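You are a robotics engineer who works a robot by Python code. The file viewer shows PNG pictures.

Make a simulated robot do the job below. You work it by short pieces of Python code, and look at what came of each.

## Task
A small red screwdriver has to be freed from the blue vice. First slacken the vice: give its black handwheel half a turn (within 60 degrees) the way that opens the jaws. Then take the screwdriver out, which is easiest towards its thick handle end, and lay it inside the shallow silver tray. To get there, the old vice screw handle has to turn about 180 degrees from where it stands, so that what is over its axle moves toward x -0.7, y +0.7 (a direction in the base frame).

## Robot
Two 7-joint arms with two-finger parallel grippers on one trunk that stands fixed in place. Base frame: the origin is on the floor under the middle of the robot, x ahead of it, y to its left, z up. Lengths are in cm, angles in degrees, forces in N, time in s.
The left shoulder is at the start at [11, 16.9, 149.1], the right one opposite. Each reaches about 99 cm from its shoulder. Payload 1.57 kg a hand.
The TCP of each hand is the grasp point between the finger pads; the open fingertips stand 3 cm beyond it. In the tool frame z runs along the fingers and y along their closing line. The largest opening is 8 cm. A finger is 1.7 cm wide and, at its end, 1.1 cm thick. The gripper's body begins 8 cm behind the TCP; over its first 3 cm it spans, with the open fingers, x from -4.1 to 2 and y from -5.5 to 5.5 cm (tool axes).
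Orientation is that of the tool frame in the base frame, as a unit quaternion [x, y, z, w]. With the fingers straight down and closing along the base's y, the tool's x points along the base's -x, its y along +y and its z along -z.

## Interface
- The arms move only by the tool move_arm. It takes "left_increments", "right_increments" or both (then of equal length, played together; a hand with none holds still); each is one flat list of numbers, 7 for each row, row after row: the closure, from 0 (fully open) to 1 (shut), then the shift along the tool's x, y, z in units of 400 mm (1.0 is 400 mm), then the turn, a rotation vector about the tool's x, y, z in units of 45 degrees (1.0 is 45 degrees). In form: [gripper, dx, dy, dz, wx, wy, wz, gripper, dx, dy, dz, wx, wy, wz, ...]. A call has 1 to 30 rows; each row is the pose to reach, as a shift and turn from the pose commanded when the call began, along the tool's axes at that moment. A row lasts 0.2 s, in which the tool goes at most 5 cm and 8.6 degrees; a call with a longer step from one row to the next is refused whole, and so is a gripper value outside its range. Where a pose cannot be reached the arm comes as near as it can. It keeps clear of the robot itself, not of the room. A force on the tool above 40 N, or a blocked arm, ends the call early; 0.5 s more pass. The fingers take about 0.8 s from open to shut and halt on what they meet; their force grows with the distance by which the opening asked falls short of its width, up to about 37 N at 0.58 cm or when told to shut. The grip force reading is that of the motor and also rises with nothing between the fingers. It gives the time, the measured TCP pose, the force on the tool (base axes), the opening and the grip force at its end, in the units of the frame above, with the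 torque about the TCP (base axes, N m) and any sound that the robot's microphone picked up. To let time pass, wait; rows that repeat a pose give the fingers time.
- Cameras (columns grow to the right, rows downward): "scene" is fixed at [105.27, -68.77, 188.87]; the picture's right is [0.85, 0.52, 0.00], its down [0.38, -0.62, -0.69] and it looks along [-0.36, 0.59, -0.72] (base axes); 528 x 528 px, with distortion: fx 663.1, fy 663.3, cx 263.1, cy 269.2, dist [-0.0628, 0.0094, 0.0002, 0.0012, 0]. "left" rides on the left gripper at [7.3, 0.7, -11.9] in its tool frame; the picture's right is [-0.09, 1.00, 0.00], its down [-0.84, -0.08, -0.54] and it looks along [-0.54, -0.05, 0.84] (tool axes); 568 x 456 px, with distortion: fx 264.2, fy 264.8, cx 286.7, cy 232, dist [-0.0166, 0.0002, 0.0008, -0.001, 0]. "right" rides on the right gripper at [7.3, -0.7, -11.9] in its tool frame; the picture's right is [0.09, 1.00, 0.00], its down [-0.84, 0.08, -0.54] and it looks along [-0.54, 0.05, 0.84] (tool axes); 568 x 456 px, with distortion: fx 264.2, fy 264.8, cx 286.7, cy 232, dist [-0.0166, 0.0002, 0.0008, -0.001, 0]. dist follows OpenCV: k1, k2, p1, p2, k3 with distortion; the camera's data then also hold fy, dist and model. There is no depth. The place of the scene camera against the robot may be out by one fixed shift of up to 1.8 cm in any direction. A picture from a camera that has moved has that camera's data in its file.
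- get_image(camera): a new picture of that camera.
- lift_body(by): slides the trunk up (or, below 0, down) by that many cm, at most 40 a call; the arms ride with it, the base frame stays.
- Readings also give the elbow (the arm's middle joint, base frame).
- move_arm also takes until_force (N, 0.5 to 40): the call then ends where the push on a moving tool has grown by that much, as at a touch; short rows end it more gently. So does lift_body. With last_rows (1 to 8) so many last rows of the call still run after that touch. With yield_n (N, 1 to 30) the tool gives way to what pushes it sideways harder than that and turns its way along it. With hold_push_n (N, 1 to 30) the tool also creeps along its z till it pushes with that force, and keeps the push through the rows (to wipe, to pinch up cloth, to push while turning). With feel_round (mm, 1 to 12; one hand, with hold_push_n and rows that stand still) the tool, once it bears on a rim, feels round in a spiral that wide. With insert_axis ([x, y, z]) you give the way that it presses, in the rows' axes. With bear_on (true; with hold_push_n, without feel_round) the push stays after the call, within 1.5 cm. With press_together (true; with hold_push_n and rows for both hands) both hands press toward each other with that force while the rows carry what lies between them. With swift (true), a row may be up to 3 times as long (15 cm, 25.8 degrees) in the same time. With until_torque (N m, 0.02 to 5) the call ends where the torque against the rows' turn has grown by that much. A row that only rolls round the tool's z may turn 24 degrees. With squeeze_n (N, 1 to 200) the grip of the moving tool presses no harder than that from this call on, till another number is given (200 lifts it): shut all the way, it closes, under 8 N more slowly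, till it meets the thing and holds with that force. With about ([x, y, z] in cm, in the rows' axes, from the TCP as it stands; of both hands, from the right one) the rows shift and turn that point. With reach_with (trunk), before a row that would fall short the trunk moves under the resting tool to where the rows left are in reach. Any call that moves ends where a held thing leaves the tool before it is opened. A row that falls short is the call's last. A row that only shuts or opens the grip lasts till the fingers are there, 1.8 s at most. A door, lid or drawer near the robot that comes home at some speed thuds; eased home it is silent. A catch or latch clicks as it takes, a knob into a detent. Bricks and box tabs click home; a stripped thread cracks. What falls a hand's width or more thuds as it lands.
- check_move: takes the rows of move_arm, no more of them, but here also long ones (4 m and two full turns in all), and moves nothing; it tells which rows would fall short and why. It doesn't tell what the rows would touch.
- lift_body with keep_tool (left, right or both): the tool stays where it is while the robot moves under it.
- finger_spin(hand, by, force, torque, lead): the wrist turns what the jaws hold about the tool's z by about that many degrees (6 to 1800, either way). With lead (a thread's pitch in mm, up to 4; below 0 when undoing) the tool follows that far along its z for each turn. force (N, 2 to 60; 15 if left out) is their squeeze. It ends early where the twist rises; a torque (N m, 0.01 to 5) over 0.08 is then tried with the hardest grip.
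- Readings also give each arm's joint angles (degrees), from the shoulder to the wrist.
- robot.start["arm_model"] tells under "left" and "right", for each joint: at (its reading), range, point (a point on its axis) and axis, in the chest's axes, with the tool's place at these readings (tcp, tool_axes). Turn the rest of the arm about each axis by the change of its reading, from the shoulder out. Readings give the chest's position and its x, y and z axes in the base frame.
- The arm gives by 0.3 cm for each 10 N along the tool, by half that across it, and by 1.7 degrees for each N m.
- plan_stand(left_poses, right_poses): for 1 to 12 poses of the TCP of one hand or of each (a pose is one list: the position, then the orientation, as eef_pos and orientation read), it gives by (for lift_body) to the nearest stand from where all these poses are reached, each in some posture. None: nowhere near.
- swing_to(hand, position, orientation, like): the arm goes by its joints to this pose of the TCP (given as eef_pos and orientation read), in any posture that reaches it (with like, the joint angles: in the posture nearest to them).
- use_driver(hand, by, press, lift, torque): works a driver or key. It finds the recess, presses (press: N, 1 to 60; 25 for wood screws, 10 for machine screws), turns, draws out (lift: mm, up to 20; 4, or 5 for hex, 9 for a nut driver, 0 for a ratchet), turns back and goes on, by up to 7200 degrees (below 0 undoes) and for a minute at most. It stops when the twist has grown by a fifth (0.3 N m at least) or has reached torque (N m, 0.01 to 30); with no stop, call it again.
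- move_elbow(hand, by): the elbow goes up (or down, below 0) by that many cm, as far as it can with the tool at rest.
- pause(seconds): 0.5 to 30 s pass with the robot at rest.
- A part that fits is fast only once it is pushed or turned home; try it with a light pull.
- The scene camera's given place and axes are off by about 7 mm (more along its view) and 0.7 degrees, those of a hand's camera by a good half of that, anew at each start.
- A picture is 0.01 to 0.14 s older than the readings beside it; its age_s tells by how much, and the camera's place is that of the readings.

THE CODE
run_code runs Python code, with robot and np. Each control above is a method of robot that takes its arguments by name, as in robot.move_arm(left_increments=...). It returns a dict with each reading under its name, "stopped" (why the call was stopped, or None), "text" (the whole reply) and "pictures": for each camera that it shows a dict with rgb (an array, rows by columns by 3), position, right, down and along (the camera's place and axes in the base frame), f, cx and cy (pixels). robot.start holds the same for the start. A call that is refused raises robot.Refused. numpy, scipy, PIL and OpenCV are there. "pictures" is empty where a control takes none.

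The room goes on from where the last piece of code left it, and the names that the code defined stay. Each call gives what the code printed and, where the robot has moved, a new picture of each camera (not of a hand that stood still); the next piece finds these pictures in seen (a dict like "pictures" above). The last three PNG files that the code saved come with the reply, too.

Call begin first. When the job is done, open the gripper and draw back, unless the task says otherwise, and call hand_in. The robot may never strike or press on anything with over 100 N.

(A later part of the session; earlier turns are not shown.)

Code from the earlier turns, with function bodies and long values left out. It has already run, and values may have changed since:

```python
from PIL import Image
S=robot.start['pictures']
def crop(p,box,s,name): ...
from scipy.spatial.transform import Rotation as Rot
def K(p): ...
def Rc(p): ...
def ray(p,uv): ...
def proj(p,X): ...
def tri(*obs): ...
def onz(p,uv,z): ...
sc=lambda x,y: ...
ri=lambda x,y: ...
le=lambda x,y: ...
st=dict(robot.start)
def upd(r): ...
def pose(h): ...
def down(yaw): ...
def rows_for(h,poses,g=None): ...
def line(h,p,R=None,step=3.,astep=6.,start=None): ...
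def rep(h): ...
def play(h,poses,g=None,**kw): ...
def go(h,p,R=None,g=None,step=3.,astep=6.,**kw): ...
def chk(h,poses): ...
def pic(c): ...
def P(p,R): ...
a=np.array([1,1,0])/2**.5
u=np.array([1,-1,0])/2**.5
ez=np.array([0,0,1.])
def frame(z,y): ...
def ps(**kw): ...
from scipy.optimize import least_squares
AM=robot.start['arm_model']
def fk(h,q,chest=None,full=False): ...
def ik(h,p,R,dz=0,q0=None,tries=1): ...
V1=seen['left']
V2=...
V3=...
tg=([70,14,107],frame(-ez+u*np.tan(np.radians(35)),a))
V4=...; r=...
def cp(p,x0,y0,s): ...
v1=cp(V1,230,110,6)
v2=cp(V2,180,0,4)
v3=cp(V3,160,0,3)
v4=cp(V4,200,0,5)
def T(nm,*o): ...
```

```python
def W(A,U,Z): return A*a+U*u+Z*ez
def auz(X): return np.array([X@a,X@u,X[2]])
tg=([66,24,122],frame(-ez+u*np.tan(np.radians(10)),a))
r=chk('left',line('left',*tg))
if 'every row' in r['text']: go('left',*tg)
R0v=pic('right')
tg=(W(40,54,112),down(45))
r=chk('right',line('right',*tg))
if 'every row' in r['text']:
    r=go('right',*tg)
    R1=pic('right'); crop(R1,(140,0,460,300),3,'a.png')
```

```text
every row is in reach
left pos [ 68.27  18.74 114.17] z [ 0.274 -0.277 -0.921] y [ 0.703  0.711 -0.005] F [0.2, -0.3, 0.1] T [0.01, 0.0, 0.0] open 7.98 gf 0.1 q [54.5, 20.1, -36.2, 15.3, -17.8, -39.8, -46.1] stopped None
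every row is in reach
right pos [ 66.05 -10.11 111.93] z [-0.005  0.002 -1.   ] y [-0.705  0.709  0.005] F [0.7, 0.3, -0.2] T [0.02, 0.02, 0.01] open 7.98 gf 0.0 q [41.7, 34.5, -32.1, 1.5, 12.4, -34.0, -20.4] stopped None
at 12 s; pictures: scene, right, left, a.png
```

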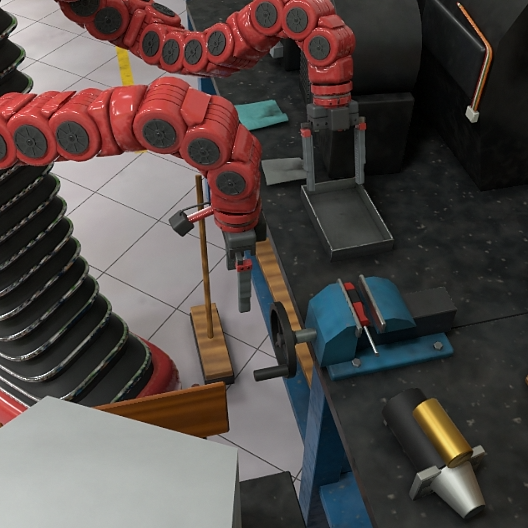

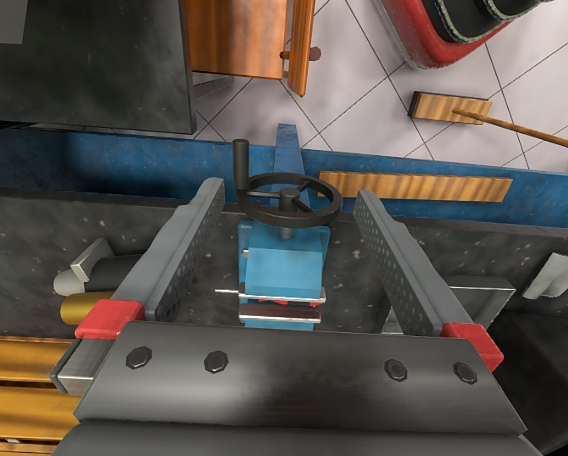

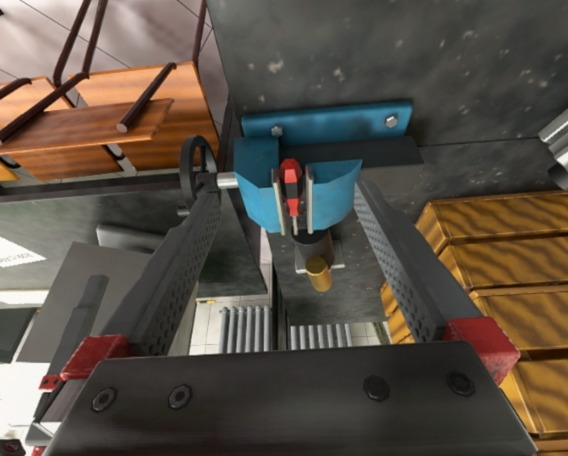

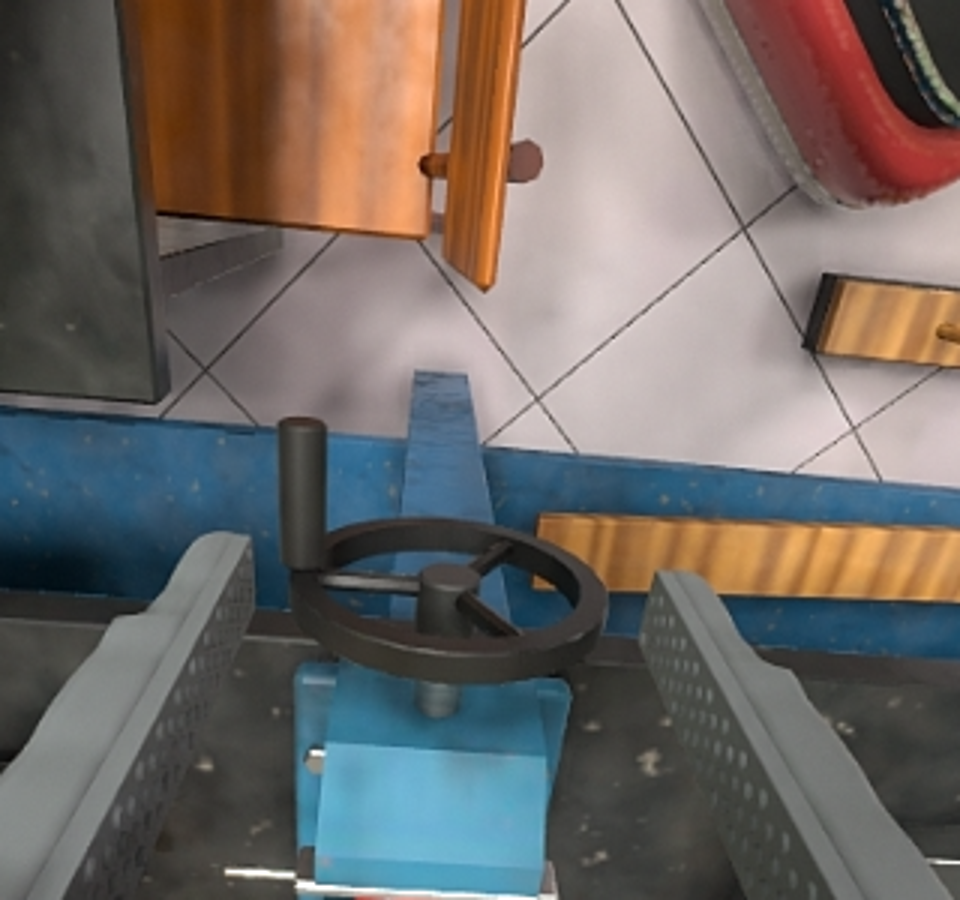

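```python
print(r['text'])
r1=cp(R1,140,0,3)
L5=seen['left']
T('pin end',r1(302,423),ri(125,233),le(92,250))
T('pin end',r1(302,423),ri(125,233))
T('hub',r1(448,578),ri(338,245))
T('body corner',r1(546,757),ri(558,325))
T('body corner w left',r1(546,757),v2(122,366),v3(477,301),v4(168,793))
T('body corner far w left',r1(326,745),v2(238,747),v3(477,593))
T('tip',r1(225,873),v1(455,870),v2(525,874))
T('chair back corner',r1(486,291),(S['right'],(332,86)),(S['scene'],(225,383)))
T('chair post',r1(528,160),(S['right'],(320,53)),(L5,(121,128)))
T('side table corner',r1(160,402),(S['right'],(283,169)))
T('box corner',(S['right'],(132,28)),(S['scene'],(47,397)))
T('box corner2',(S['right'],(191,199)),(S['scene'],(237,448)))
```

```text
t: 12.2
left_eef_pos: [68.26, 18.81, 114.09]
left_orientation: [0.373, 0.906, -0.079, 0.185]
left_ft_force: [0.3, -0.4, 0.6]
left_torque: [0.0, 0.02, -0.04]
left_opening: 7.98
left_grasp_force: 0.1
left_joint angles: [55.4, 20.0, -36.7, 15.1, -17.8, -39.6, -46.0]
left_elbow: [43.7, 23.5, 129.09]
right_eef_pos: [66.05, -10.11, 111.93]
right_orientation: [-0.381, 0.924, 0.002, -0.002]
right_ft_force: [0.7, 0.3, -0.2]
right_torque: [0.02, 0.02, 0.01]
right_opening: 7.98
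right_grasp_force: 0.0
right_joint angles: [41.7, 34.5, -32.1, 1.5, 12.4, -34.0, -20.4]
right_elbow: [48.14, -18.05, 138.59]
right joints allow a turn about the tool's z of: [190.0, -150.0]
trunk travel left (down, up): [-80.1, 8.9]
chest position: [0.47, 0.1, 139.56]
chest axes: [[1.0, 0.0, -0.0032], [0.0, 1.0, -0.0002], [0.0032, 0.0002, 1.0]]
pin end                      [ 70.499 -13.016  92.85 ]  a,u,z= [40.647 59.054 92.85 ] [0.3, 0.25, 0.18]
pin end                      [ 68.842 -13.698  98.665]  a,u,z= [38.993 58.365 98.665] [0.12, 0.12]
hub                          [ 67.677  -7.722 102.234]  a,u,z= [ 42.394  53.315 102.234] [0.3, 0.3]
body corner                  [73.77   8.405 88.96 ]  a,u,z= [58.106 46.22  88.96 ] [0.16, 0.16]
body corner w left           [71.921  4.336 95.16 ]  a,u,z= [53.922 47.79  95.16 ] [0.25, 0.11, 0.22, 0.24]
body corner far w left       [79.009 -2.807 95.209]  a,u,z= [53.884 57.853 95.209] [0.11, 0.07, 0.18]
tip                          [87.688 -0.942 96.335]  a,u,z= [61.339 62.671 96.335] [0.31, 0.18, 0.15]
chair back corner            [ 62.112 -11.184  82.183]  a,u,z= [36.011 51.828 82.183] [0.2, 0.27, 0.35]
chair post                   [ 57.315 -13.69   78.359]  a,u,z= [30.847 50.208 78.359] [0.26, 0.25, 0.03]
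side table corner            [ 80.425 -18.184  76.226]  a,u,z= [44.011 69.727 76.226] [0.05, 0.05]
box corner                   [ 54.303 -37.466 104.777]  a,u,z= [ 11.906  64.891 104.777] [4.66, 4.66]
box corner2                  [ 77.268 -30.926 101.969]  a,u,z= [ 32.769  76.505 101.969] [0.51, 0.51]
at 12 s; pictures: none, as the robot has not moved
```

```python
print([auz(onz(S['scene'],p,z)) for z in(102,110) for p in((47,397),(237,448))])
def wheel_pose(th,A=43.,Uc=52.6,Zc=92.3,rad=6.3):
    t=np.radians(th); rv=np.cos(t)*u+np.sin(t)*ez
    x=-rv; return W(A,Uc,Zc)+rad*rv, frame(a,np.cross(a,x))
for dz in(-15,-20,-25,-30,-35,-40):
    q=None;print('dz',dz)
    for A,th in((34,0),(43,0),(43,45),(43,90),(43,135),(43,180),(34,180)):
        e,q=ik('right',*wheel_pose(th,A),dz,q0=q,tries=1 if q is not None else 4)
        pts=fk('right',q,np.array(st['chest position'])+[0,0,dz],True)[2]
        print('  ',A,th,round(e,2),q.round(0),'elb',auz(pts[3]).round(0),'wr',auz(pts[5]).round(0))
```

```text
[array([  6.59 ,  61.254, 102.   ]), array([ 33.281,  76.481, 102.   ]), array([  8.36 ,  66.946, 110.   ]), array([ 32.593,  80.771, 110.   ])]
dz -15
   34 0 0.0 [ 93.   5. -30.   2.  32. -23. -27.] elb [-2. 48. 98.] wr [13. 59. 92.]
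   43 0 0.0 [ 66.   8. -25.   8.  50. -23. -18.] elb [ 7. 47. 96.] wr [22. 59. 92.]
   43 45 0.0 [ 60.   3. -30.  19.  32. -31. -44.] elb [13. 40. 96.] wr [22. 57. 97.]
   43 90 0.0 [ 44.   3. -23.  26.  44. -33. -70.] elb [15. 36. 93.] wr [22. 53. 99.]
   43 135 0.0 [  32.    4.  -12.   28.   60.  -29. -102.] elb [12. 34. 88.] wr [22. 48. 97.]
   43 180 0.0 [  23.    4.   -3.   26.   74.  -24. -151.] elb [ 7. 35. 86.] wr [22. 46. 92.]
   34 180 0.0 [  35.    1.   -0.   29.   85.  -27. -151.] elb [ 1. 33. 85.] wr [13. 46. 92.]
dz -20
   34 0 0.0 [ 97.   7. -34.  -0.  33. -20. -23.] elb [-4. 50. 96.] wr [13. 59. 92.]
   43 0 0.0 [ 75.   7. -32.   7.  37. -22. -13.] elb [ 6. 48. 95.] wr [22. 59. 92.]
   43 45 0.0 [ 81.   9. -36.   2.  40. -17. -61.] elb [ 4. 50. 99.] wr [22. 57. 97.]
   43 90 0.01 [  81.   12.  -36.   -8.   86.  -12. -155.] elb [  3.  52. 101.] wr [22. 53. 99.]
   43 135 1.23 [  93.    1.  -36.   -5.   31.  -11. -172.] elb [ 2. 46. 96.] wr [21. 48. 95.]
   43 180 10.53 [  70.    9.  -36.    5.   26.  -20. -172.] elb [10. 48. 99.] wr [27. 55. 96.]
   34 180 14.43 [  84.    9.  -36.    4.   26.  -25. -172.] elb [ 2. 50. 99.] wr [19. 60. 95.]
dz -25
   34 0 0.0 [ 94.  13. -36.  -4.  56. -17. -31.] elb [-5. 53. 96.] wr [13. 59. 92.]
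   43 0 0.0 [ 75.  14. -33.   0.  60. -17. -23.] elb [ 4. 53. 95.] wr [22. 59. 92.]
   43 45 0.0 [ 78.  17. -36.  -4.  80. -14. -84.] elb [ 3. 54. 99.] wr [22. 57. 97.]
   43 90 3.13 [  76.   18.  -36.   -8.   96.  -15. -148.] elb [  4.  54. 100.] wr [23. 55. 96.]
   43 135 5.13 [  79.   10.  -36.   -3.   61.  -14. -172.] elb [ 4. 50. 94.] wr [23. 52. 93.]
   43 180 10.4 [  68.   11.  -36.    6.   33.  -21. -172.] elb [10. 49. 95.] wr [27. 56. 94.]
   34 180 14.46 [  81.   10.  -36.    5.   33.  -27. -172.] elb [ 3. 51. 94.] wr [19. 62. 93.]
dz -30
   34 0 0.0 [ 32.  13.   8.  27.  93. -26.  60.] elb [-0. 52. 80.] wr [13. 59. 92.]
   43 0 0.0 [ 20.  15.   7.  25.  83. -24.  56.] elb [ 8. 51. 81.] wr [22. 59. 92.]
   43 45 0.0 [ 18.  16.   8.  28.  80. -25.  28.] elb [ 8. 53. 84.] wr [22. 57. 97.]
   43 90 0.0 [ 14.  17.  12.  32.  78. -25.   2.] elb [ 8. 53. 85.] wr [22. 53. 99.]
   43 135 0.0 [  7.  15.  19.  35.  75. -23. -28.] elb [ 7. 52. 85.] wr [22. 48. 97.]
   43 180 0.0 [ -2.  12.  27.  34.  72. -17. -72.] elb [ 4. 49. 85.] wr [22. 46. 92.]
   34 180 0.75 [  8.  12.  36.  37.  85. -12. -65.] elb [-6. 48. 90.] wr [13. 47. 92.]
dz -35
   34 0 0.0 [  2.  13.  35.  19. 135. -23.  36.] elb [-2. 49. 85.] wr [13. 59. 92.]
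   43 0 0.0 [-10.  15.  32.  16. 123. -22.  33.] elb [ 6. 49. 86.] wr [22. 59. 92.]
   43 45 0.0 [ -3.  18.  30.  22. 109. -22.  15.] elb [ 6. 51. 87.] wr [22. 57. 97.]
   43 90 0.0 [ -1.  19.  29.  28.  97. -21.  -1.] elb [ 6. 52. 88.] wr [22. 53. 99.]
   43 135 0.0 [ -0.  19.  29.  34.  84. -20. -21.] elb [ 5. 52. 87.] wr [22. 48. 97.]
   43 180 0.0 [ -3.  15.  30.  35.  75. -19. -61.] elb [ 4. 50. 85.] wr [22. 46. 92.]
   34 180 1.45 [ 10.  17.  36.  37.  96. -14. -61.] elb [-6. 51. 89.] wr [13. 48. 92.]
dz -40
   34 0 0.0 [ 55.  13. -26.  29.  50. -39.  60.] elb [12. 49. 76.] wr [13. 59. 92.]
   43 0 0.0 [ 44.  15. -24.  27.  43. -34.  57.] elb [16. 49. 77.] wr [22. 59. 92.]
   43 45 0.0 [ 36.  19. -16.  29.  53. -34.  32.] elb [16. 53. 79.] wr [22. 57. 97.]
   43 90 0.0 [ 27.  21.  -7.  32.  61. -34.   7.] elb [16. 55. 80.] wr [22. 53. 99.]
   43 135 0.0 [ 18.  21.   3.  35.  69. -32. -21.] elb [14. 55. 81.] wr [22. 48. 97.]
   43 180 0.0 [  8.  19.  17.  37.  75. -27. -57.] elb [ 9. 54. 80.] wr [22. 46. 92.]
   34 180 1.46 [ 11.  21.  36.  37. 103. -16. -54.] elb [-5. 52. 88.] wr [13. 48. 93.]
at 12 s; pictures: none, as the robot has not moved
```

```python
print([auz(onz(S['right'],p,76.2)) for p in((132,28),(191,199))])
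X=T('box top corner',(S['right'],(124,275)),(S['scene'],(237,448)))
print([auz(onz(S['scene'],p,X[2])) for p in((47,397),(237,448),(0,426))])
print(auz(onz(R1,(22,44),76.2)),auz(onz(R1,(26,0),76.2)))
print('table edge',auz(onz(R1,(183,0),76.2)))
for dz in(-5,-8,-11,-14):
    q=np.array([93,5,-30,2,32,-23,-27.]);print('dz',dz)
    for A,th in((35,0),(43,0),(43,45),(43,90),(43,135),(43,180),(35,180)):
        e,q=ik('right',*wheel_pose(th,A),dz,q0=q)
        pts=fk('right',q,np.array(st['chest position'])+[0,0,dz],True)[2]
        print('  ',A,th,round(e,2),q.round(0),'elb',auz(pts[3]).round(0),'wr',auz(pts[5]).round(0))
crop(S['right'],(0,0,300,330),3,'a.png')
```

```text
[array([ 6.241, 73.742, 76.2  ]), array([35.245, 92.292, 76.2  ])]
box top corner               [ 81.233 -35.673 113.518]  a,u,z= [ 32.216  82.665 113.518] [0.07, 0.07]
[array([  9.138,  69.449, 113.518]), array([ 32.29 ,  82.657, 113.518]), array([  3.017,  72.549, 113.518])]
[32.997 94.132 76.2  ] [27.657 91.408 76.2  ]
table edge [26.032 69.444 76.2  ]
dz -5
   35 0 0.0 [ 59.   9. -12.   6.  72. -26. -37.] elb [  1.  47. 101.] wr [14. 59. 92.]
   43 0 0.34 [ 19.  14.   4.  -2. 111. -27. -55.] elb [ 10.  50. 105.] wr [21. 59. 93.]
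   43 45 0.0 [ 15.  10.   6.  11. 108. -24. -64.] elb [  7.  45. 101.] wr [22. 57. 97.]
   43 90 0.0 [ 16.   7.   5.  17.  99. -22. -89.] elb [ 6. 41. 98.] wr [22. 53. 99.]
   43 135 0.0 [  19.    5.    1.   19.   92.  -22. -134.] elb [ 6. 37. 96.] wr [22. 48. 97.]
   43 180 3.0 [  20.    3.   -0.   21.   82.  -22. -172.] elb [ 6. 34. 96.] wr [21. 46. 96.]
   35 180 2.76 [  31.    1.    1.   23.   87.  -25. -172.] elb [ 1. 32. 95.] wr [14. 46. 95.]
dz -8
   35 0 0.0 [ 73.   6. -20.   8.  51. -27. -28.] elb [ 2. 46. 99.] wr [14. 59. 92.]
   43 0 0.0 [ 41.  12.  -8.   4.  88. -24. -39.] elb [  7.  49. 100.] wr [22. 59. 92.]
   43 45 0.0 [ 33.   9.  -5.  16.  81. -24. -44.] elb [ 8. 44. 97.] wr [22. 57. 97.]
   43 90 0.0 [ 27.   7.  -3.  22.  79. -24. -73.] elb [ 8. 40. 95.] wr [22. 53. 99.]
   43 135 0.0 [  23.    5.   -2.   23.   81.  -23. -119.] elb [ 7. 36. 93.] wr [22. 48. 97.]
   43 180 1.25 [  21.    4.   -1.   21.   84.  -22. -172.] elb [ 6. 35. 93.] wr [21. 46. 94.]
   35 180 0.94 [  32.    1.    1.   24.   88.  -26. -172.] elb [ 1. 32. 92.] wr [14. 46. 93.]
dz -11
   35 0 0.0 [ 85.   4. -26.   7.  35. -27. -26.] elb [ 1. 46. 99.] wr [14. 59. 92.]
   43 0 0.0 [ 53.  10. -16.   7.  69. -23. -26.] elb [ 7. 48. 98.] wr [22. 59. 92.]
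   43 45 0.0 [ 46.   7. -16.  19.  59. -28. -38.] elb [10. 42. 95.] wr [22. 57. 97.]
   43 90 0.0 [ 35.   6. -11.  24.  65. -28. -67.] elb [10. 38. 92.] wr [22. 53. 99.]
   43 135 0.0 [  25.    5.   -4.   26.   73.  -25. -107.] elb [ 8. 36. 91.] wr [22. 48. 97.]
   43 180 0.0 [  23.    3.   -3.   23.   81.  -23. -168.] elb [ 7. 34. 90.] wr [22. 46. 92.]
   35 180 0.0 [  33.    1.    0.   25.   88.  -26. -166.] elb [ 1. 32. 89.] wr [14. 46. 92.]
dz -14
   35 0 0.0 [ 90.   5. -29.   4.  32. -24. -26.] elb [-1. 47. 98.] wr [14. 59. 92.]
   43 0 0.0 [ 63.   8. -23.   8.  54. -23. -19.] elb [ 7. 47. 96.] wr [22. 59. 92.]
   43 45 0.0 [ 55.   4. -25.  20.  42. -30. -39.] elb [13. 40. 95.] wr [22. 57. 97.]
   43 90 0.0 [ 41.   4. -18.  26.  52. -31. -66.] elb [13. 37. 92.] wr [22. 53. 99.]
   43 135 0.0 [  28.    5.   -8.   28.   65.  -27. -101.] elb [10. 36. 88.] wr [22. 48. 97.]
   43 180 0.0 [  21.    4.   -2.   25.   77.  -23. -155.] elb [ 7. 35. 87.] wr [22. 46. 92.]
   35 180 0.0 [  32.    2.    1.   28.   86.  -26. -154.] elb [ 1. 33. 86.] wr [14. 46. 92.]
at 12 s; pictures: a.png
```

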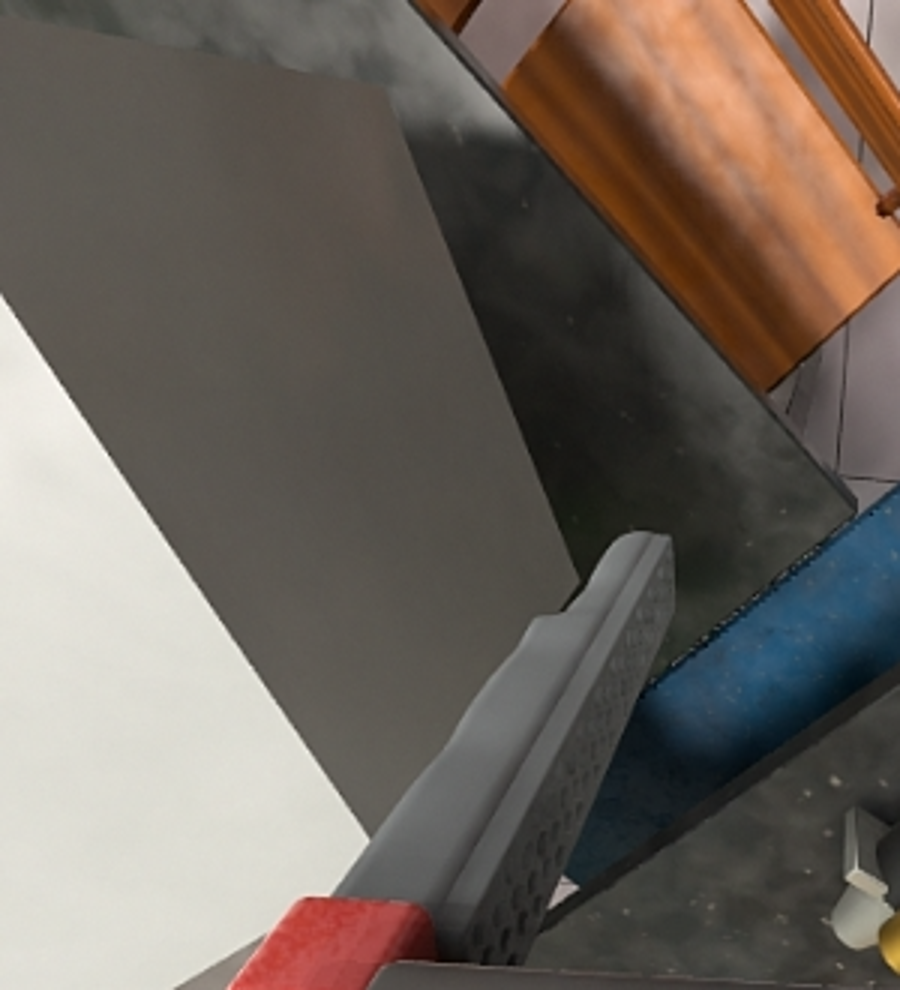

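```python
Sc=seen['scene']
o,d=ray(Sc,(198.5,177)); o1,d1=ray(R1,(456,112)); _,d2=ray(R1,(567,143)); n=np.cross(d1,d2)
X=o+d*((o1-o)@n)/(d@n); print('broom top',X,auz(X))
T('broom foot',(Sc,(210,337)),(R1,(456,112)))
crop(Sc,(150,130,290,400),3,'a.png')
for h in('left',):
    print([p.round(0) for p in fk(h,st[h+'_joint angles'],None,True)[2]])
```

```text
broom top [ 8.667 53.378 65.984] [ 43.872 -31.615  65.984]
broom foot                   [20.177 38.169 13.885]  a,u,z= [ 41.257 -12.723  13.885] [0.51, 0.51]
[array([ 11.,  17., 148.]), array([ 16.,  24., 132.]), array([ 23.,  30., 127.]), array([ 45.,  23., 126.]), array([ 49.,  25., 130.]), array([ 64.,  25., 132.]), array([ 65.,  23., 126.])]
at 12 s; pictures: a.png
```

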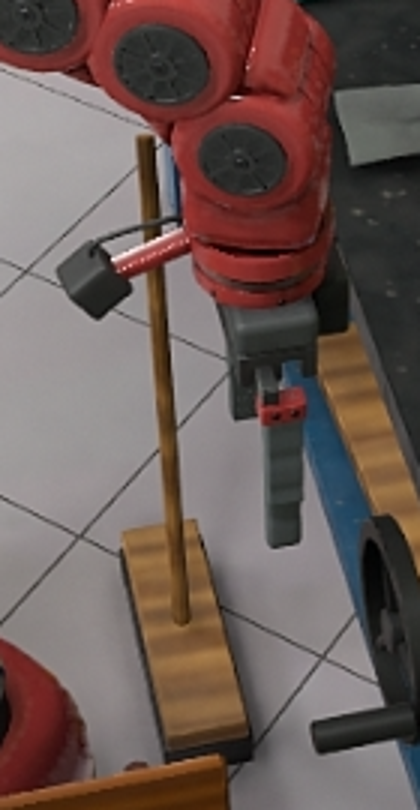

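```python
def swing(h,p,R,like=None):
    kw={} if like is None else {'like':[float(x) for x in like]}
    r=upd(robot.swing_to(hand=h,position=[float(x) for x in p],orientation=[float(x) for x in R.as_quat()],**kw)); rep(h); return r
tgL=(W(61.5,38,124),frame(-ez+u*np.tan(np.radians(25)),a))
e,q=ik('left',*tgL,q0=[35,32,-22,5,8,-33,-35]);print(e,q)
r=swing('left',*tgL,like=q); print(r['text'])
```

```text
0.00010456953727084856 [ 54.946  30.948 -30.64   11.84   19.897 -39.    -25.74 ]
left pos [ 70.39  16.73 124.02] z [ 0.298 -0.301 -0.906] y [ 0.708  0.706 -0.002] F [0.7, -0.2, 0.5] T [0.04, 0.02, 0.03] open 7.98 gf 0.0 q [58.1, 32.0, -31.8, 9.2, 21.9, -35.9, -27.8] stopped None
t: 14.4
left_eef_pos: [70.39, 16.73, 124.02]
left_orientation: [0.374, 0.902, -0.084, 0.2]
left_ft_force: [0.7, -0.2, 0.5]
left_torque: [0.04, 0.02, 0.03]
left_opening: 7.98
left_grasp_force: 0.0
left_joint angles: [58.1, 32.0, -31.8, 9.2, 21.9, -35.9, -27.8]
left_elbow: [45.14, 28.57, 138.99]
right_eef_pos: [66.07, -10.1, 111.93]
right_orientation: [-0.381, 0.924, 0.002, -0.002]
right_ft_force: [-0.5, 0.0, 0.5]
right_torque: [0.03, -0.06, 0.01]
right_opening: 7.98
right_grasp_force: 0.0
right_joint angles: [41.6, 35.1, -32.0, 1.3, 14.0, -33.9, -20.4]
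right_elbow: [47.93, -18.45, 138.69]
trunk travel left (down, up): [-79.5, 9.5]
chest position: [0.52, 0.04, 138.99]
chest axes: [[1.0, 0.0001, -0.0034], [-0.0001, 1.0, -0.0003], [0.0034, 0.0003, 1.0]]
at 14 s; pictures: scene, left
```

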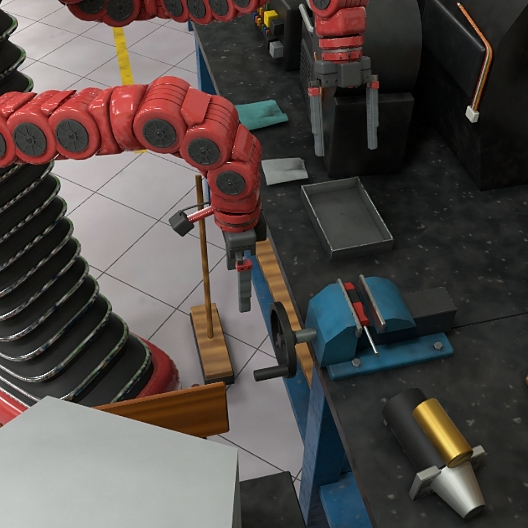

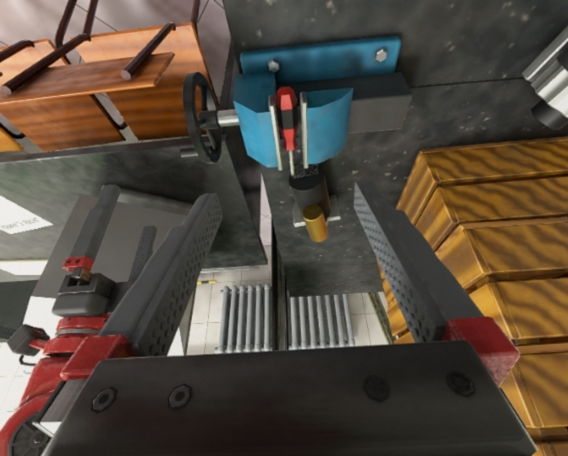

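```python
tg=(W(34,51,112),frame(a,-u))
ps_=line('right',*tg)
r=chk('right',ps_)
q=None
for p,R in ps_[::3]+ps_[-1:]:
    e,q=ik('right',p,R,0,q0=q); pts=fk('right',q,None,True)[2]; print(round(e,2),q.round(0),'elb',auz(pts[3]).round(0),'wr',auz(pts[5]).round(0))
```

```text
right hand would fall short: row 2, 3, 4, 5, 6, 7, 8, 9, 10, 11, 12, 13, 14, 15, 16 (row 2: joint 3, 6 at its end (1 is at the shoulder); short by 0.3 cm and 4.0 degrees; another posture of the arm reaches the last pose; with reach_with the robot looks for a place from which the rows are in reach)
0.0 [ 42.  34. -32.   1.  13. -32. -21.] elb [ 20.  47. 140.] wr [ 37.  54. 133.]
1.12 [ 54.  37. -36.  -3.  33. -23. -33.] elb [ 16.  48. 142.] wr [ 31.  54. 131.]
1.61 [ 62.  37. -36. -12.  80. -13. -92.] elb [ 12.  51. 142.] wr [ 24.  54. 127.]
3.29 [  69.   33.  -36.  -17.  114.  -16. -145.] elb [  7.  54. 138.] wr [ 19.  56. 123.]
1.19 [  96.   10.  -36.  -13.   86.   -6. -172.] elb [ -5.  51. 119.] wr [ 14.  51. 117.]
0.0 [  97.    9.  -31.  -13.   77.  -13. -172.] elb [ -6.  51. 115.] wr [ 13.  51. 112.]
0.0 [  97.    9.  -31.  -13.   77.  -13. -172.] elb [ -6.  51. 115.] wr [ 13.  51. 112.]
at 14 s; pictures: scene
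```

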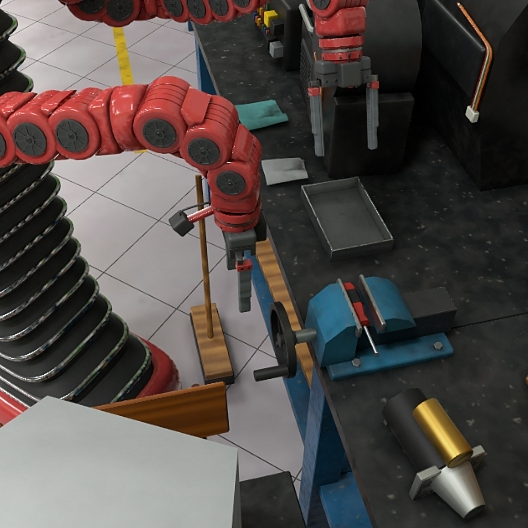

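```python
p,R=wheel_pose(0,34); p=p+ez*15-u*3
e,qT=ik('right',p,R,0,q0=[60,10,-18,10,60,-28,-25]); print(auz(p),e,qT)
q0=np.array(st['right_joint angles'])
for s in np.linspace(0,1,6):
    tcp,RR,pts=fk('right',q0+(qT-q0)*s,None,True); print(round(s,1),'tcp',auz(tcp).round(0),'cam',auz(tcp+RR.apply([7.3,0,-11.9])).round(0),'elb',auz(pts[3]).round(0),'wr',auz(pts[5]).round(0))
tgR=(p,R)
```

```text
[ 34.   55.9 107.3] 0.0020420608672884785 [118.76  -15.271 -36.     10.328 -34.76  -31.57  -39.578]
0.0 tcp [ 38.  53. 114.] cam [ 30.  53. 126.] elb [ 21.  47. 141.] wr [ 38.  53. 135.]
0.2 tcp [ 31.  56. 103.] cam [ 22.  58. 113.] elb [ 13.  53. 130.] wr [ 28.  62. 123.]
0.4 tcp [27. 54. 95.] cam [ 16.  56. 104.] elb [  5.  53. 121.] wr [ 19.  64. 113.]
0.6 tcp [28. 51. 94.] cam [15. 51. 99.] elb [  2.  48. 115.] wr [ 13.  61. 106.]
0.8 tcp [31. 51. 98.] cam [ 18.  48. 100.] elb [  3.  44. 114.] wr [ 12.  57. 104.]
1.0 tcp [ 34.  56. 107.] cam [ 22.  49. 107.] elb [  5.  42. 118.] wr [ 13.  56. 107.]
at 14 s; pictures: none, as the robot has not moved
```

```python
for th,A,qq in((45,40,[50,7,-16,19,59,-28,-38]),(90,40,[38,6,-11,24,65,-28,-67])):
    p,R=wheel_pose(th,A); p=p+ez*11
    e,qT=ik('right',p,R,0,q0=qq); print(auz(p),e,qT)
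    for s in np.linspace(0,1,6):
        tcp,RR,pts=fk('right',q0+(qT-q0)*s,None,True); print(round(s,1),'tcp',auz(tcp).round(0),'cam',auz(tcp+RR.apply([7.3,0,-11.9])).round(0),'elb',auz(pts[3]).round(0),'wr',auz(pts[5]).round(0))
```

```text
[ 40.     57.055 107.755] 2.5505258617610377e-05 [ 49.332   5.22  -16.669  20.936  57.608 -30.274 -34.595]
0.0 tcp [ 38.  53. 114.] cam [ 30.  53. 126.] elb [ 21.  47. 141.] wr [ 38.  53. 135.]
0.2 tcp [ 44.  51. 113.] cam [ 33.  54. 121.] elb [ 19.  51. 134.] wr [ 37.  57. 132.]
0.4 tcp [ 47.  52. 113.] cam [ 34.  55. 117.] elb [ 16.  53. 127.] wr [ 34.  61. 127.]
0.6 tcp [ 48.  55. 113.] cam [ 34.  56. 112.] elb [ 14.  52. 118.] wr [ 29.  63. 121.]
0.8 tcp [ 45.  57. 111.] cam [ 31.  55. 107.] elb [ 12.  48. 111.] wr [ 24.  62. 114.]
1.0 tcp [ 40.  57. 108.] cam [ 28.  52. 103.] elb [  9.  40. 105.] wr [ 19.  57. 108.]
[ 40.   52.6 109.6] 1.4848492831016176e-05 [ 39.199   4.501 -11.405  25.779  65.225 -29.936 -64.483]
0.0 tcp [ 38.  53. 114.] cam [ 30.  53. 126.] elb [ 21.  47. 141.] wr [ 38.  53. 135.]
0.2 tcp [ 46.  51. 114.] cam [ 35.  55. 122.] elb [ 19.  51. 134.] wr [ 38.  57. 133.]
0.4 tcp [ 50.  53. 116.] cam [ 37.  57. 117.] elb [ 18.  53. 126.] wr [ 35.  61. 129.]
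0.6 tcp [ 49.  56. 115.] cam [ 36.  58. 112.] elb [ 16.  51. 117.] wr [ 30.  62. 122.]
0.8 tcp [ 45.  56. 113.] cam [ 33.  57. 107.] elb [ 13.  46. 108.] wr [ 24.  59. 115.]
1.0 tcp [ 40.  53. 110.] cam [ 28.  53. 102.] elb [  9.  38. 102.] wr [ 19.  53. 110.]
at 14 s; pictures: none, as the robot has not moved
```

```python
p,R=wheel_pose(90,37); p=p+ez*11
e,qT=ik('right',p,R,0,q0=[42,4,-11,26,65,-30,-64]); print(auz(p),e,qT)
r=swing('right',p,R,like=qT); print(r['text'])
```

```text
[ 37.   52.6 109.6] 7.605480263495913e-06 [ 43.665   3.464 -11.556  26.708  67.198 -31.774 -64.121]
right pos [ 70.32  -4.34 107.24] z [0.969 0.064 0.239] y [-0.048  0.996 -0.071] F [0.3, 0.2, -0.1] T [0.02, 0.02, -0.03] open 7.98 gf 0.2 q [46.9, 22.8, -37.1, -17.0, -164.6, -32.0, 151.0] stopped None
t: 22.2
left_eef_pos: [70.41, 16.78, 124.05]
left_orientation: [0.373, 0.902, -0.086, 0.2]
left_ft_force: [0.0, 0.7, 1.0]
left_torque: [0.0, 0.03, 0.01]
left_opening: 7.98
left_grasp_force: 0.0
left_joint angles: [59.2, 30.1, -33.4, 9.5, 16.1, -35.7, -29.7]
left_elbow: [44.96, 28.24, 139.59]
right_eef_pos: [70.32, -4.34, 107.24]
right_orientation: [-0.043, 0.615, -0.003, 0.787]
right_ft_force: [0.3, 0.2, -0.1]
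right_torque: [0.02, 0.02, -0.03]
right_opening: 7.98
right_grasp_force: 0.2
right_joint angles: [46.9, 22.8, -37.1, -17.0, -164.6, -32.0, 151.0]
right_elbow: [39.23, -14.44, 117.78]
trunk travel left (down, up): [-81.5, 7.5]
chest position: [0.4, -0.01, 141.5]
chest axes: [[1.0, 0.0, -0.0031], [0.0, 1.0, -0.0005], [0.0031, 0.0005, 1.0]]
at 22 s; pictures: scene, right
```

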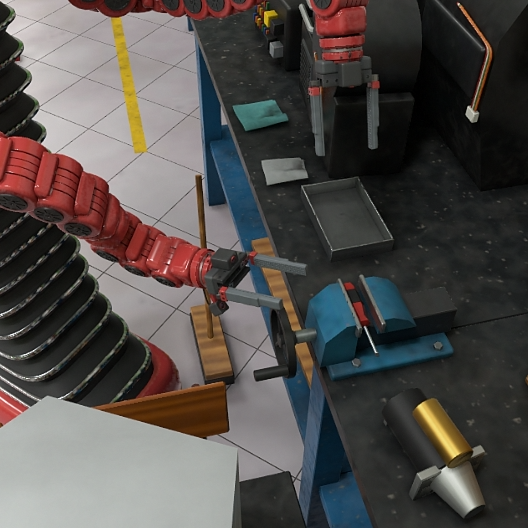

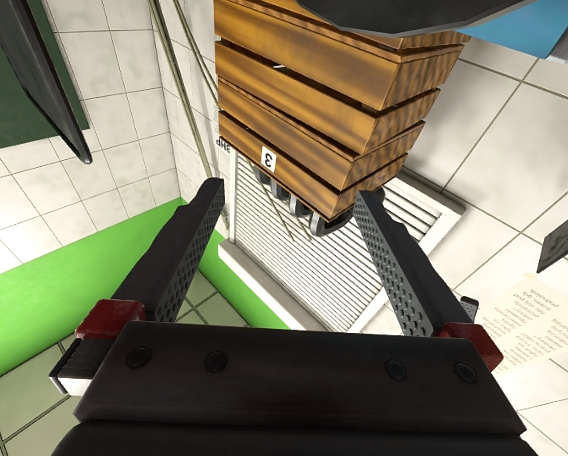

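```python
for h in('left','right'):
    tcp,RR,pts=fk(h,st[h+'_joint angles'],None,True); print(h,tcp,RR.as_quat(),pts[3]); print('   meas',st[h+'_eef_pos'],st[h+'_orientation'],st[h+'_elbow'])
print({k:v for k,v in r.items() if k not in('text','pictures')})
d=np.abs(seen['scene']['rgb'].astype(int)-S['scene']['rgb'].astype(int)).sum(2)
Image.fromarray(np.clip(d,0,255).astype(np.uint8)).resize((1056,1056)).save('a.png')
```

```text
left [ 70.346  17.307 121.58 ] [ 0.373  0.902 -0.085  0.2  ] [ 45.533  28.856 137.358]
   meas [70.41, 16.78, 124.05] [0.373, 0.902, -0.086, 0.2] [44.96, 28.24, 139.59]
right [ 78.049  -9.81  123.197] [-0.04   0.613 -0.004  0.789] [ 46.486 -19.12  131.538]
   meas [70.32, -4.34, 107.24] [-0.043, 0.615, -0.003, 0.787] [39.23, -14.44, 117.78]
{'stopped': None, 't': 22.2, 'left_eef_pos': [70.41, 16.78, 124.05], 'left_orientation': [0.373, 0.902, -0.086, 0.2], 'left_ft_force': [0.0, 0.7, 1.0], 'left_torque': [0.0, 0.03, 0.01], 'left_opening': 7.98, 'left_grasp_force': 0.0, 'left_joint angles': [59.2, 30.1, -33.4, 9.5, 16.1, -35.7, -29.7], 'left_elbow': [44.96, 28.24, 139.59], 'right_eef_pos': [70.32, -4.34, 107.24], 'right_orientation': [-0.043, 0.615, -0.003, 0.787], 'right_ft_force': [0.3, 0.2, -0.1], 'right_torque': [0.02, 0.02, -0.03], 'right_opening': 7.98, 'right_grasp_force': 0.2, 'right_joint angles': [46.9, 22.8, -37.1, -17.0, -164.6, -32.0, 151.0], 'right_elbow': [39.23, -14.44, 117.78], 'trunk travel left (down, up)': [-81.5, 7.5], 'chest position': [0.4, -0.01, 141.5], 'chest axes': [[1.0, 0.0, -0.0031], [0.0, 1.0, -0.0005], [0.0031, 0.0005, 1.0]]}
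at 22 s; pictures: a.png
```

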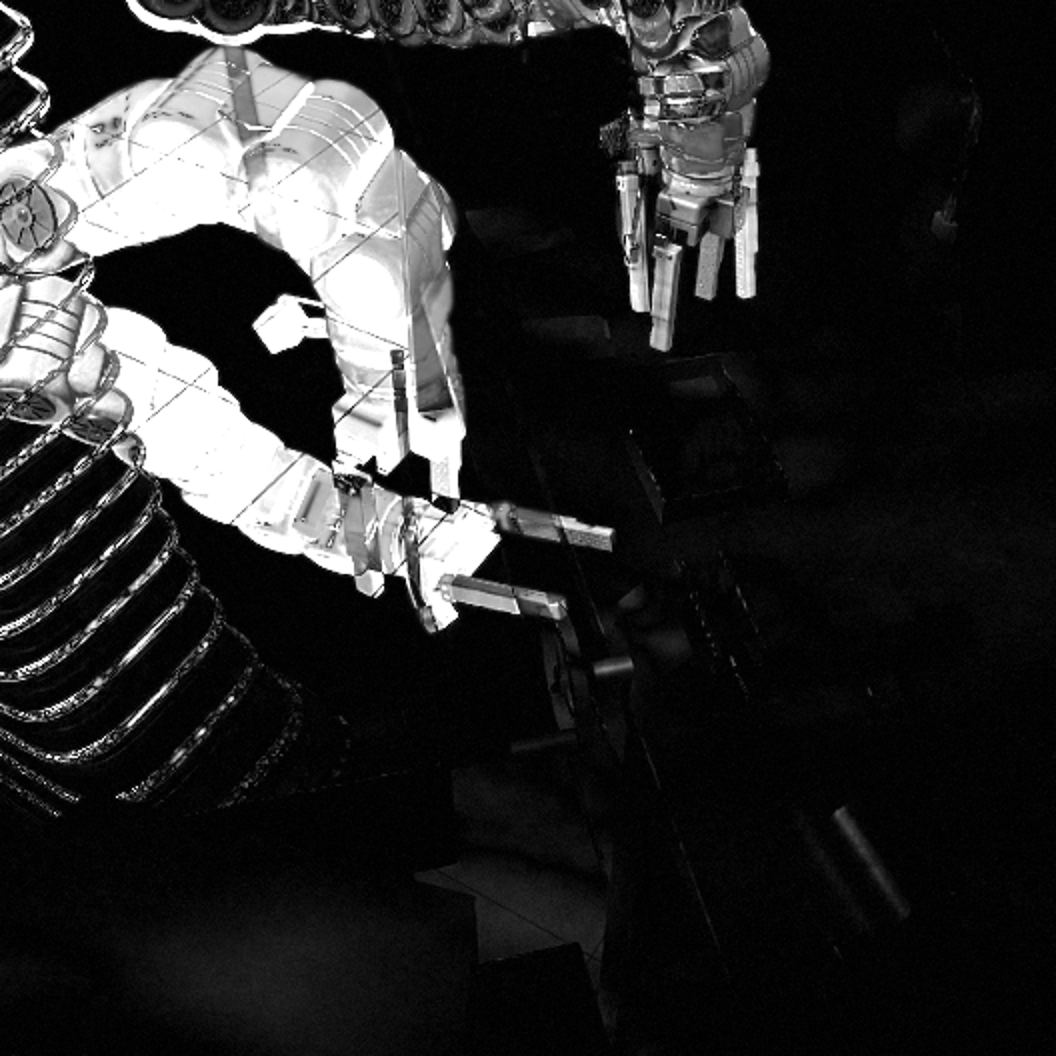

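```python
NS=[1,3,2,4,1,3,1]
def zero_axes(h):
    m=AM[h];R=np.eye(3);ax=[]
    for i in range(7):
        w=np.array(m['axis'][i]);w=w/np.linalg.norm(w);w0=R.T@w;ax.append(w0)
        R=R@Rot.from_rotvec(w0*NS[i]*np.radians(m['at'][i])).as_matrix()
    return ax,R.T@np.array(m['tool_axes']).T
ZA={h:zero_axes(h) for h in AM}
for h in AM: print(np.array(ZA[h][0]).round(3),ZA[h][1].round(3))
def chain(h,q,L):
    ax,T0=ZA[h];dn=ax[0]*(-1 if ax[0][2]>0 else 1)
    gaps=[[0],[L[0],L[1],L[1]],[L[2],L[3]],[L[4],L[5],L[5],L[5]],[L[6]],[L[7],L[8],L[8]],[L[9]]]
    p=np.array(AM[h]['point'][0],float);R=np.eye(3);pts=[];allp=[]
    for i in range(7):
        Ri=Rot.from_rotvec(ax[i]*np.radians(q[i])).as_matrix()
        for g in gaps[i]:
            p=p+R@dn*g;R=R@Ri;allp.append(p)
        pts.append(p)
    return p+R@dn*L[10],R@T0,pts,allp
def res(L):
    o=[]
    for h in AM:
        t,_,pts,_=chain(h,AM[h]['at'],L);o+=list((np.array(pts)-AM[h]['point']).ravel())+list(t-AM[h]['tcp'])
    return np.r_[o,(L[:10]-5.75)*.01]
s=least_squares(res,np.array([6.]*10+[15.5]));LL=s.x;print(LL,np.abs(s.fun).max())
def fk(h,q,chest=None,full=False):
    c=np.array(st['chest position'] if chest is None else chest,float); CA=np.array(st['chest axes']).T
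    t,R,pts,allp=chain(h,q,LL)
    if full: return c+CA@t,Rot.from_matrix(CA@R),[c+CA@p for p in pts],[c+CA@p for p in allp]
    return c+CA@t,Rot.from_matrix(CA@R)
for h in('left','right'):
    tcp,RR,pts,_=fk(h,st[h+'_joint angles'],None,True); print(h,tcp,RR.as_quat(),pts[3]); print('   meas',st[h+'_eef_pos'],st[h+'_orientation'],st[h+'_elbow'])
```

```text
[[-0.003 -0.     1.   ]
 [-0.    -1.    -0.   ]
 [ 1.    -0.     0.003]
 [-0.    -1.     0.   ]
 [-0.003  0.     1.   ]
 [-0.    -1.     0.   ]
 [-0.003 -0.     1.   ]] [[-1.     0.     0.003]
 [ 0.     1.     0.   ]
 [-0.003  0.    -1.   ]]
[[ 0.003  0.    -1.   ]
 [-0.    -1.    -0.   ]
 [-1.     0.    -0.003]
 [-0.    -1.    -0.   ]
 [ 0.003  0.    -1.   ]
 [-0.    -1.    -0.   ]
 [ 0.003  0.    -1.   ]] [[-1.     0.     0.003]
 [ 0.     1.     0.   ]
 [-0.003  0.    -1.   ]]
[ 8.503  5.758  5.761  5.752  5.773  5.753  5.756  5.446  5.762  6.    15.495] 0.027532672114793665
left [ 69.911  16.704 124.201] [ 0.373  0.902 -0.085  0.2  ] [ 44.822  28.205 139.388]
   meas [70.41, 16.78, 124.05] [0.373, 0.902, -0.086, 0.2] [44.96, 28.24, 139.59]
right [ 69.892  -4.439 107.52 ] [-0.04   0.613 -0.005  0.789] [ 39.232 -14.445 117.741]
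   meas [70.32, -4.34, 107.24] [-0.043, 0.615, -0.003, 0.787] [39.23, -14.44, 117.78]
at 22 s; pictures: none, as the robot has not moved
```

```python
import time
def rodr(w,t):
    Kk=np.array([[0,-w[2],w[1]],[w[2],0,-w[0]],[-w[1],w[0],0]]);return np.eye(3)+np.sin(t)*Kk+(1-np.cos(t))*Kk@Kk
def fkj(h,q,ch):
    ax,T0=ZA[h];dn=ax[0]*(-1 if ax[0][2]>0 else 1);L=LL
    gaps=[[0],[L[0],L[1],L[1]],[L[2],L[3]],[L[4],L[5],L[5],L[5]],[L[6]],[L[7],L[8],L[8]],[L[9]]]
    CA=np.array(st['chest axes']).T
    p=ch+CA@np.array(AM[h]['point'][0],float);R=CA.copy();Pp=[];Ww=[];I=[]
    for i in range(7):
        Ri=rodr(ax[i],np.radians(q[i]))
        for g in gaps[i]:
            p=p+R@dn*g;R=R@Ri;Pp.append(p);Ww.append(R@ax[i]);I.append(i)
    t=p+R@dn*L[10];Pp=np.array(Pp);Ww=np.array(Ww);M=np.eye(7)[I]
    J=np.r_[np.cross(Ww,t-Pp).T@M*np.pi/180,Ww.T@M*.5]
    return t,R@T0,J,Pp
def ik(h,p,R,dz=0,q0=None,it=60,center=.0):
    lo,hi=np.array(AM[h]['range']).T;ch=np.array(st['chest position'])+[0,0,dz]
    q=np.clip(np.array(st[h+'_joint angles'] if q0 is None else q0,float),lo,hi);Rm=R.as_matrix();sc_=1/np.array(NS,float)
    for k in range(it):
        t,RR,J,_=fkj(h,q,ch);e=np.r_[p-t,Rot.from_matrix(Rm@RR.T).as_rotvec(degrees=True)*.5]
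        if np.linalg.norm(e)<.02 and (center==0 or k>12): break
        ee=e*min(1,8/max(np.linalg.norm(e),1e-9));w=sc_.copy()
        g=-((q-(lo+hi)/2)/((hi-lo)/2))**5*center*(k<12)
        for _ in range(3):
            Jw=J*w;Ji=Jw.T@np.linalg.inv(Jw@Jw.T+1e-3*np.eye(6));dq=w*(Ji@ee+(np.eye(7)-Ji@Jw)@g)
            bad=((q<=lo)&(dq<0))|((q>=hi)&(dq>0))
            if not bad.any(): break
            w[bad]=0
        dq*=min(1,15/max(np.abs(dq/sc_).max(),1e-9));q=np.clip(q+dq,lo,hi)
    return np.linalg.norm(e),q
def margin(h,q):
    lo,hi=np.array(AM[h]['range']).T;return (np.minimum(q-lo,hi-q)*NS).min()
def sols(h,p,R,dz,n=12):
    lo,hi=np.array(AM[h]['range']).T;out=[]
    for k in range(n):
        e,q=ik(h,p,R,dz,lo+(hi-lo)*np.random.rand(7),it=80,center=8)
        if e<.1 and all(np.abs((q-x)*NS).max()>35 for x in out): out.append(q)
    return out
def links(h,q,dz=0): return np.array([auz(x) for x in fkj(h,q,np.array(st['chest position'])+[0,0,dz])[3]])
t0=time.time()
for dz in(-10,-16,-22,-28):
    for q in sols('right',*wheel_pose(0,43),dz,16):
        qs=[q];es=[]
        for th in range(20,181,20):
            e,qq=ik('right',*wheel_pose(th,43),dz,qs[-1],center=5);qs.append(qq);es.append(e)
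        Ls=np.vstack([links('right',x,dz) for x in qs])
        ch=Ls[(Ls[:,1]>42)&(Ls[:,1]<60)][:,2].min()
        print(dz,'err',round(max(es),1),'marg',round(min(margin('right',x) for x in qs)),'minz over chair',round(ch),'max u',round(Ls[:,1].max()),qs[0].round(0),qs[-1].round(0))
print(time.time()-t0)
```

```text
-10 err 0.0 marg 14 minz over chair 92 max u 59 [-32.  10.  25.   3. -34.  24. 154.] [-11.   2.  13.  20. -59.  13.  -6.]
-10 err 1.2 marg 0 minz over chair 92 max u 59 [141. -16. -29.   5. -42. -29. -36.] [   6.    2.    2.   22.   89.  -17. -172.]
-10 err 2.7 marg 0 minz over chair 92 max u 59 [-117.  -19.   23.    6.   94.   19.  126.] [-110.  -24.   36.   17.  134.   22.  -91.]
-10 err 0.0 marg 18 minz over chair 92 max u 59 [  64.   11.  -23.    5. -120.   21.  154.] [ 15.   2.  -4.  21. -99.  20.   0.]
-10 err 0.0 marg 0 minz over chair 92 max u 59 [-114.  -11.   24.   -4.   61.   21.  153.] [-18.   1.  18.  19. -45.  12. -12.]
-10 err 1.2 marg 0 minz over chair 92 max u 59 [  9.  11.   6.  11. 107. -21. -14.] [   6.    2.    2.   22.   89.  -17. -172.]
-10 err 2.2 marg 0 minz over chair 92 max u 59 [ 32.  27.  -8. -15. -63.  26. 107.] [ 70.  24. -36. -17. -46.  22. -90.]
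-10 err 4.7 marg 0 minz over chair 90 max u 59 [141. -12. -28.   1. 146.  26. 150.] [ 98. -13. -36.  15. 164.  33. -42.]
-10 err 6.8 marg 0 minz over chair 92 max u 59 [ 68.  15. -25.  -2.  75. -19. -40.] [ 141.   -1.  -31.  -17.  -35.   -9. -172.]
-16 err 0.0 marg 10 minz over chair 92 max u 59 [ 45.   8. -18.  15.  58. -24.  -1.] [  10.    2.   -1.   25.   77.  -19. -162.]
-16 err 4.3 marg 0 minz over chair 90 max u 59 [-92.  -5.  34.  -4.  28.  22. 164.] [-113.    5.   36.  -17.   13.   31.  -20.]
-16 err 8.7 marg 0 minz over chair 92 max u 59 [ -99.   -5.   33.   -7. -151.  -24.  -14.] [-125.   -2.   34.  -17. -164.  -29. -172.]
-16 err 31.6 marg 0 minz over chair 92 max u 59 [-18.  30.  29. -16.  93. -29. -64.] [ -30.   37.   36.  -17.   49.  -19. -172.]
-16 err 23.3 marg 0 minz over chair 92 max u 59 [ 59.  29. -28. -15. 128. -23. -69.] [  28.    0.  -18.   25.   52.  -26. -172.]
-16 err 6.1 marg 0 minz over chair 88 max u 59 [-108.  -24.   32.   10.  110.   19.  121.] [-109.  -24.   36.   15.  128.   22.  -83.]
-16 err 0.0 marg 11 minz over chair 91 max u 59 [-26.   8.  27.  10. 144. -19. -10.] [   1.    2.    8.   24.   92.  -15. -161.]
-16 err 6.1 marg 0 minz over chair 92 max u 59 [141.  -6. -32.  -7. -23. -20. -14.] [ 141.   -1.  -36.  -17.  -25.  -10. -172.]
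-16 err 0.0 marg 0 minz over chair 91 max u 59 [-22.   8.  25.  11. -40.  19. 172.] [ -7.   2.  15.  24. -74.  12.  17.]
-22 err 11.3 marg 0 minz over chair 87 max u 59 [  16.   10.    3.   20.  -94.   21. -161.] [-123.   -3.   36.  -17. -162.  -30. -172.]
-22 err 0.0 marg 19 minz over chair 90 max u 59 [-17.   8.  27.  15. 133. -17.   7.] [  -2.    3.   14.   27.   89.  -14. -142.]
-22 err 0.0 marg 29 minz over chair 87 max u 59 [ 29.   9.  -9.  20.  69. -24.  17.] [   5.    3.    6.   28.   78.  -17. -143.]
-28 err 19.9 marg 0 minz over chair 86 max u 59 [ -23.    7.   34.   16.  -39.   16. -165.] [  -2.    2.   36.   37. -164.   10. -172.]
-28 err 19.9 marg 0 minz over chair 85 max u 59 [   3.   10.   15.   21.  -79.   19. -150.] [  -2.    2.   36.   37. -164.   10. -172.]
-28 err 19.9 marg 0 minz over chair 84 max u 59 [  25.   10.   -5.   22. -111.   24. -149.] [  -2.    2.   36.   37. -164.   10. -172.]
-28 err 0.0 marg 3 minz over chair 88 max u 59 [ 57.   6. -34.  18.  25. -29.  11.] [   8.    4.    2.   30.   67.  -21. -130.]
-28 err 0.0 marg 28 minz over chair 85 max u 59 [  3.  10.  15.  21. 100. -19.  31.] [  -0.    4.   17.   29.   83.  -14. -123.]
15.147279024124146
at 22 s; pictures: none, as the robot has not moved
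```

```python
def sweep(h,qT,dz=0,n=8):
    q0=np.array(st[h+'_joint angles'])
    for s in np.linspace(0,1,n):
        t,RR,J,Pp=fkj(h,q0+(qT-q0)*s,np.array(st['chest position'])+[0,0,dz]);Ls=np.array([auz(x) for x in Pp])
        print(round(s,2),'tcp',auz(t).round(0),'cam',auz(t+RR@[7.3,0,-11.9]).round(0),'minz',Ls[:,2].min().round(0),'max u',Ls[:,1].max().round(0))
print('old target',[q.round(0) for q in sols('right',wheel_pose(90,37)[0]+ez*11,wheel_pose(90,37)[1],-2.5,10)])
for dz,qq in((-19,[29,9,-9,20,69,-24,17]),(-11,[64,11,-23,5,-120,21,154])):
    e,qT=ik('right',*wheel_pose(0,35),dz,qq,center=8);print(dz,e,qT.round(0),margin('right',qT))
    sweep('right',qT,0)
```

```text
old target [array([ -0.,   3.,  23.,  23., -55.,  14., 105.]), array([  47.,    0.,  -26.,   25., -142.,   34.,   97.]), array([-12.,   1.,  32.,  21., 154., -12., -90.]), array([ 38.,   2., -16.,  25.,  57., -30., -74.])]
-19 3.1632034782949244e-05 [ 36.   7.  -6.  21.  77. -27.  15.] 36.54385175606086
0.0 tcp [ 46.  53. 108.] cam [39. 46. 98.] minz 102.0 max u 43.0
0.14 tcp [ 32.  68. 102.] cam [30. 56. 95.] minz 102.0 max u 52.0
0.29 tcp [17. 67. 91.] cam [22. 54. 90.] minz 97.0 max u 55.0
0.43 tcp [13. 56. 80.] cam [22. 48. 87.] minz 93.0 max u 54.0
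0.57 tcp [21. 49. 76.] cam [27. 46. 89.] minz 91.0 max u 55.0
0.71 tcp [31. 51. 81.] cam [29. 49. 94.] minz 94.0 max u 58.0
0.86 tcp [37. 57. 93.] cam [ 28.  52. 102.] minz 101.0 max u 60.0
1.0 tcp [ 35.  59. 111.] cam [ 23.  52. 111.] minz 107.0 max u 59.0
-11 0.006555881672460984 [  76.    3.  -26.   13. -143.   30.  166.] 6.066828028056307
0.0 tcp [ 46.  53. 108.] cam [39. 46. 98.] minz 102.0 max u 43.0
0.14 tcp [ 48.  57. 102.] cam [40. 47. 95.] minz 102.0 max u 46.0
0.29 tcp [49. 60. 97.] cam [41. 48. 94.] minz 101.0 max u 49.0
0.43 tcp [49. 61. 95.] cam [41. 49. 95.] minz 101.0 max u 53.0
0.57 tcp [48. 62. 95.] cam [39. 51. 97.] minz 101.0 max u 56.0
0.71 tcp [45. 62. 97.] cam [ 36.  52. 100.] minz 102.0 max u 58.0
0.86 tcp [ 41.  61. 100.] cam [ 30.  53. 102.] minz 103.0 max u 60.0
1.0 tcp [ 35.  59. 103.] cam [ 23.  52. 103.] minz 103.0 max u 59.0
at 22 s; pictures: none, as the robot has not moved
```

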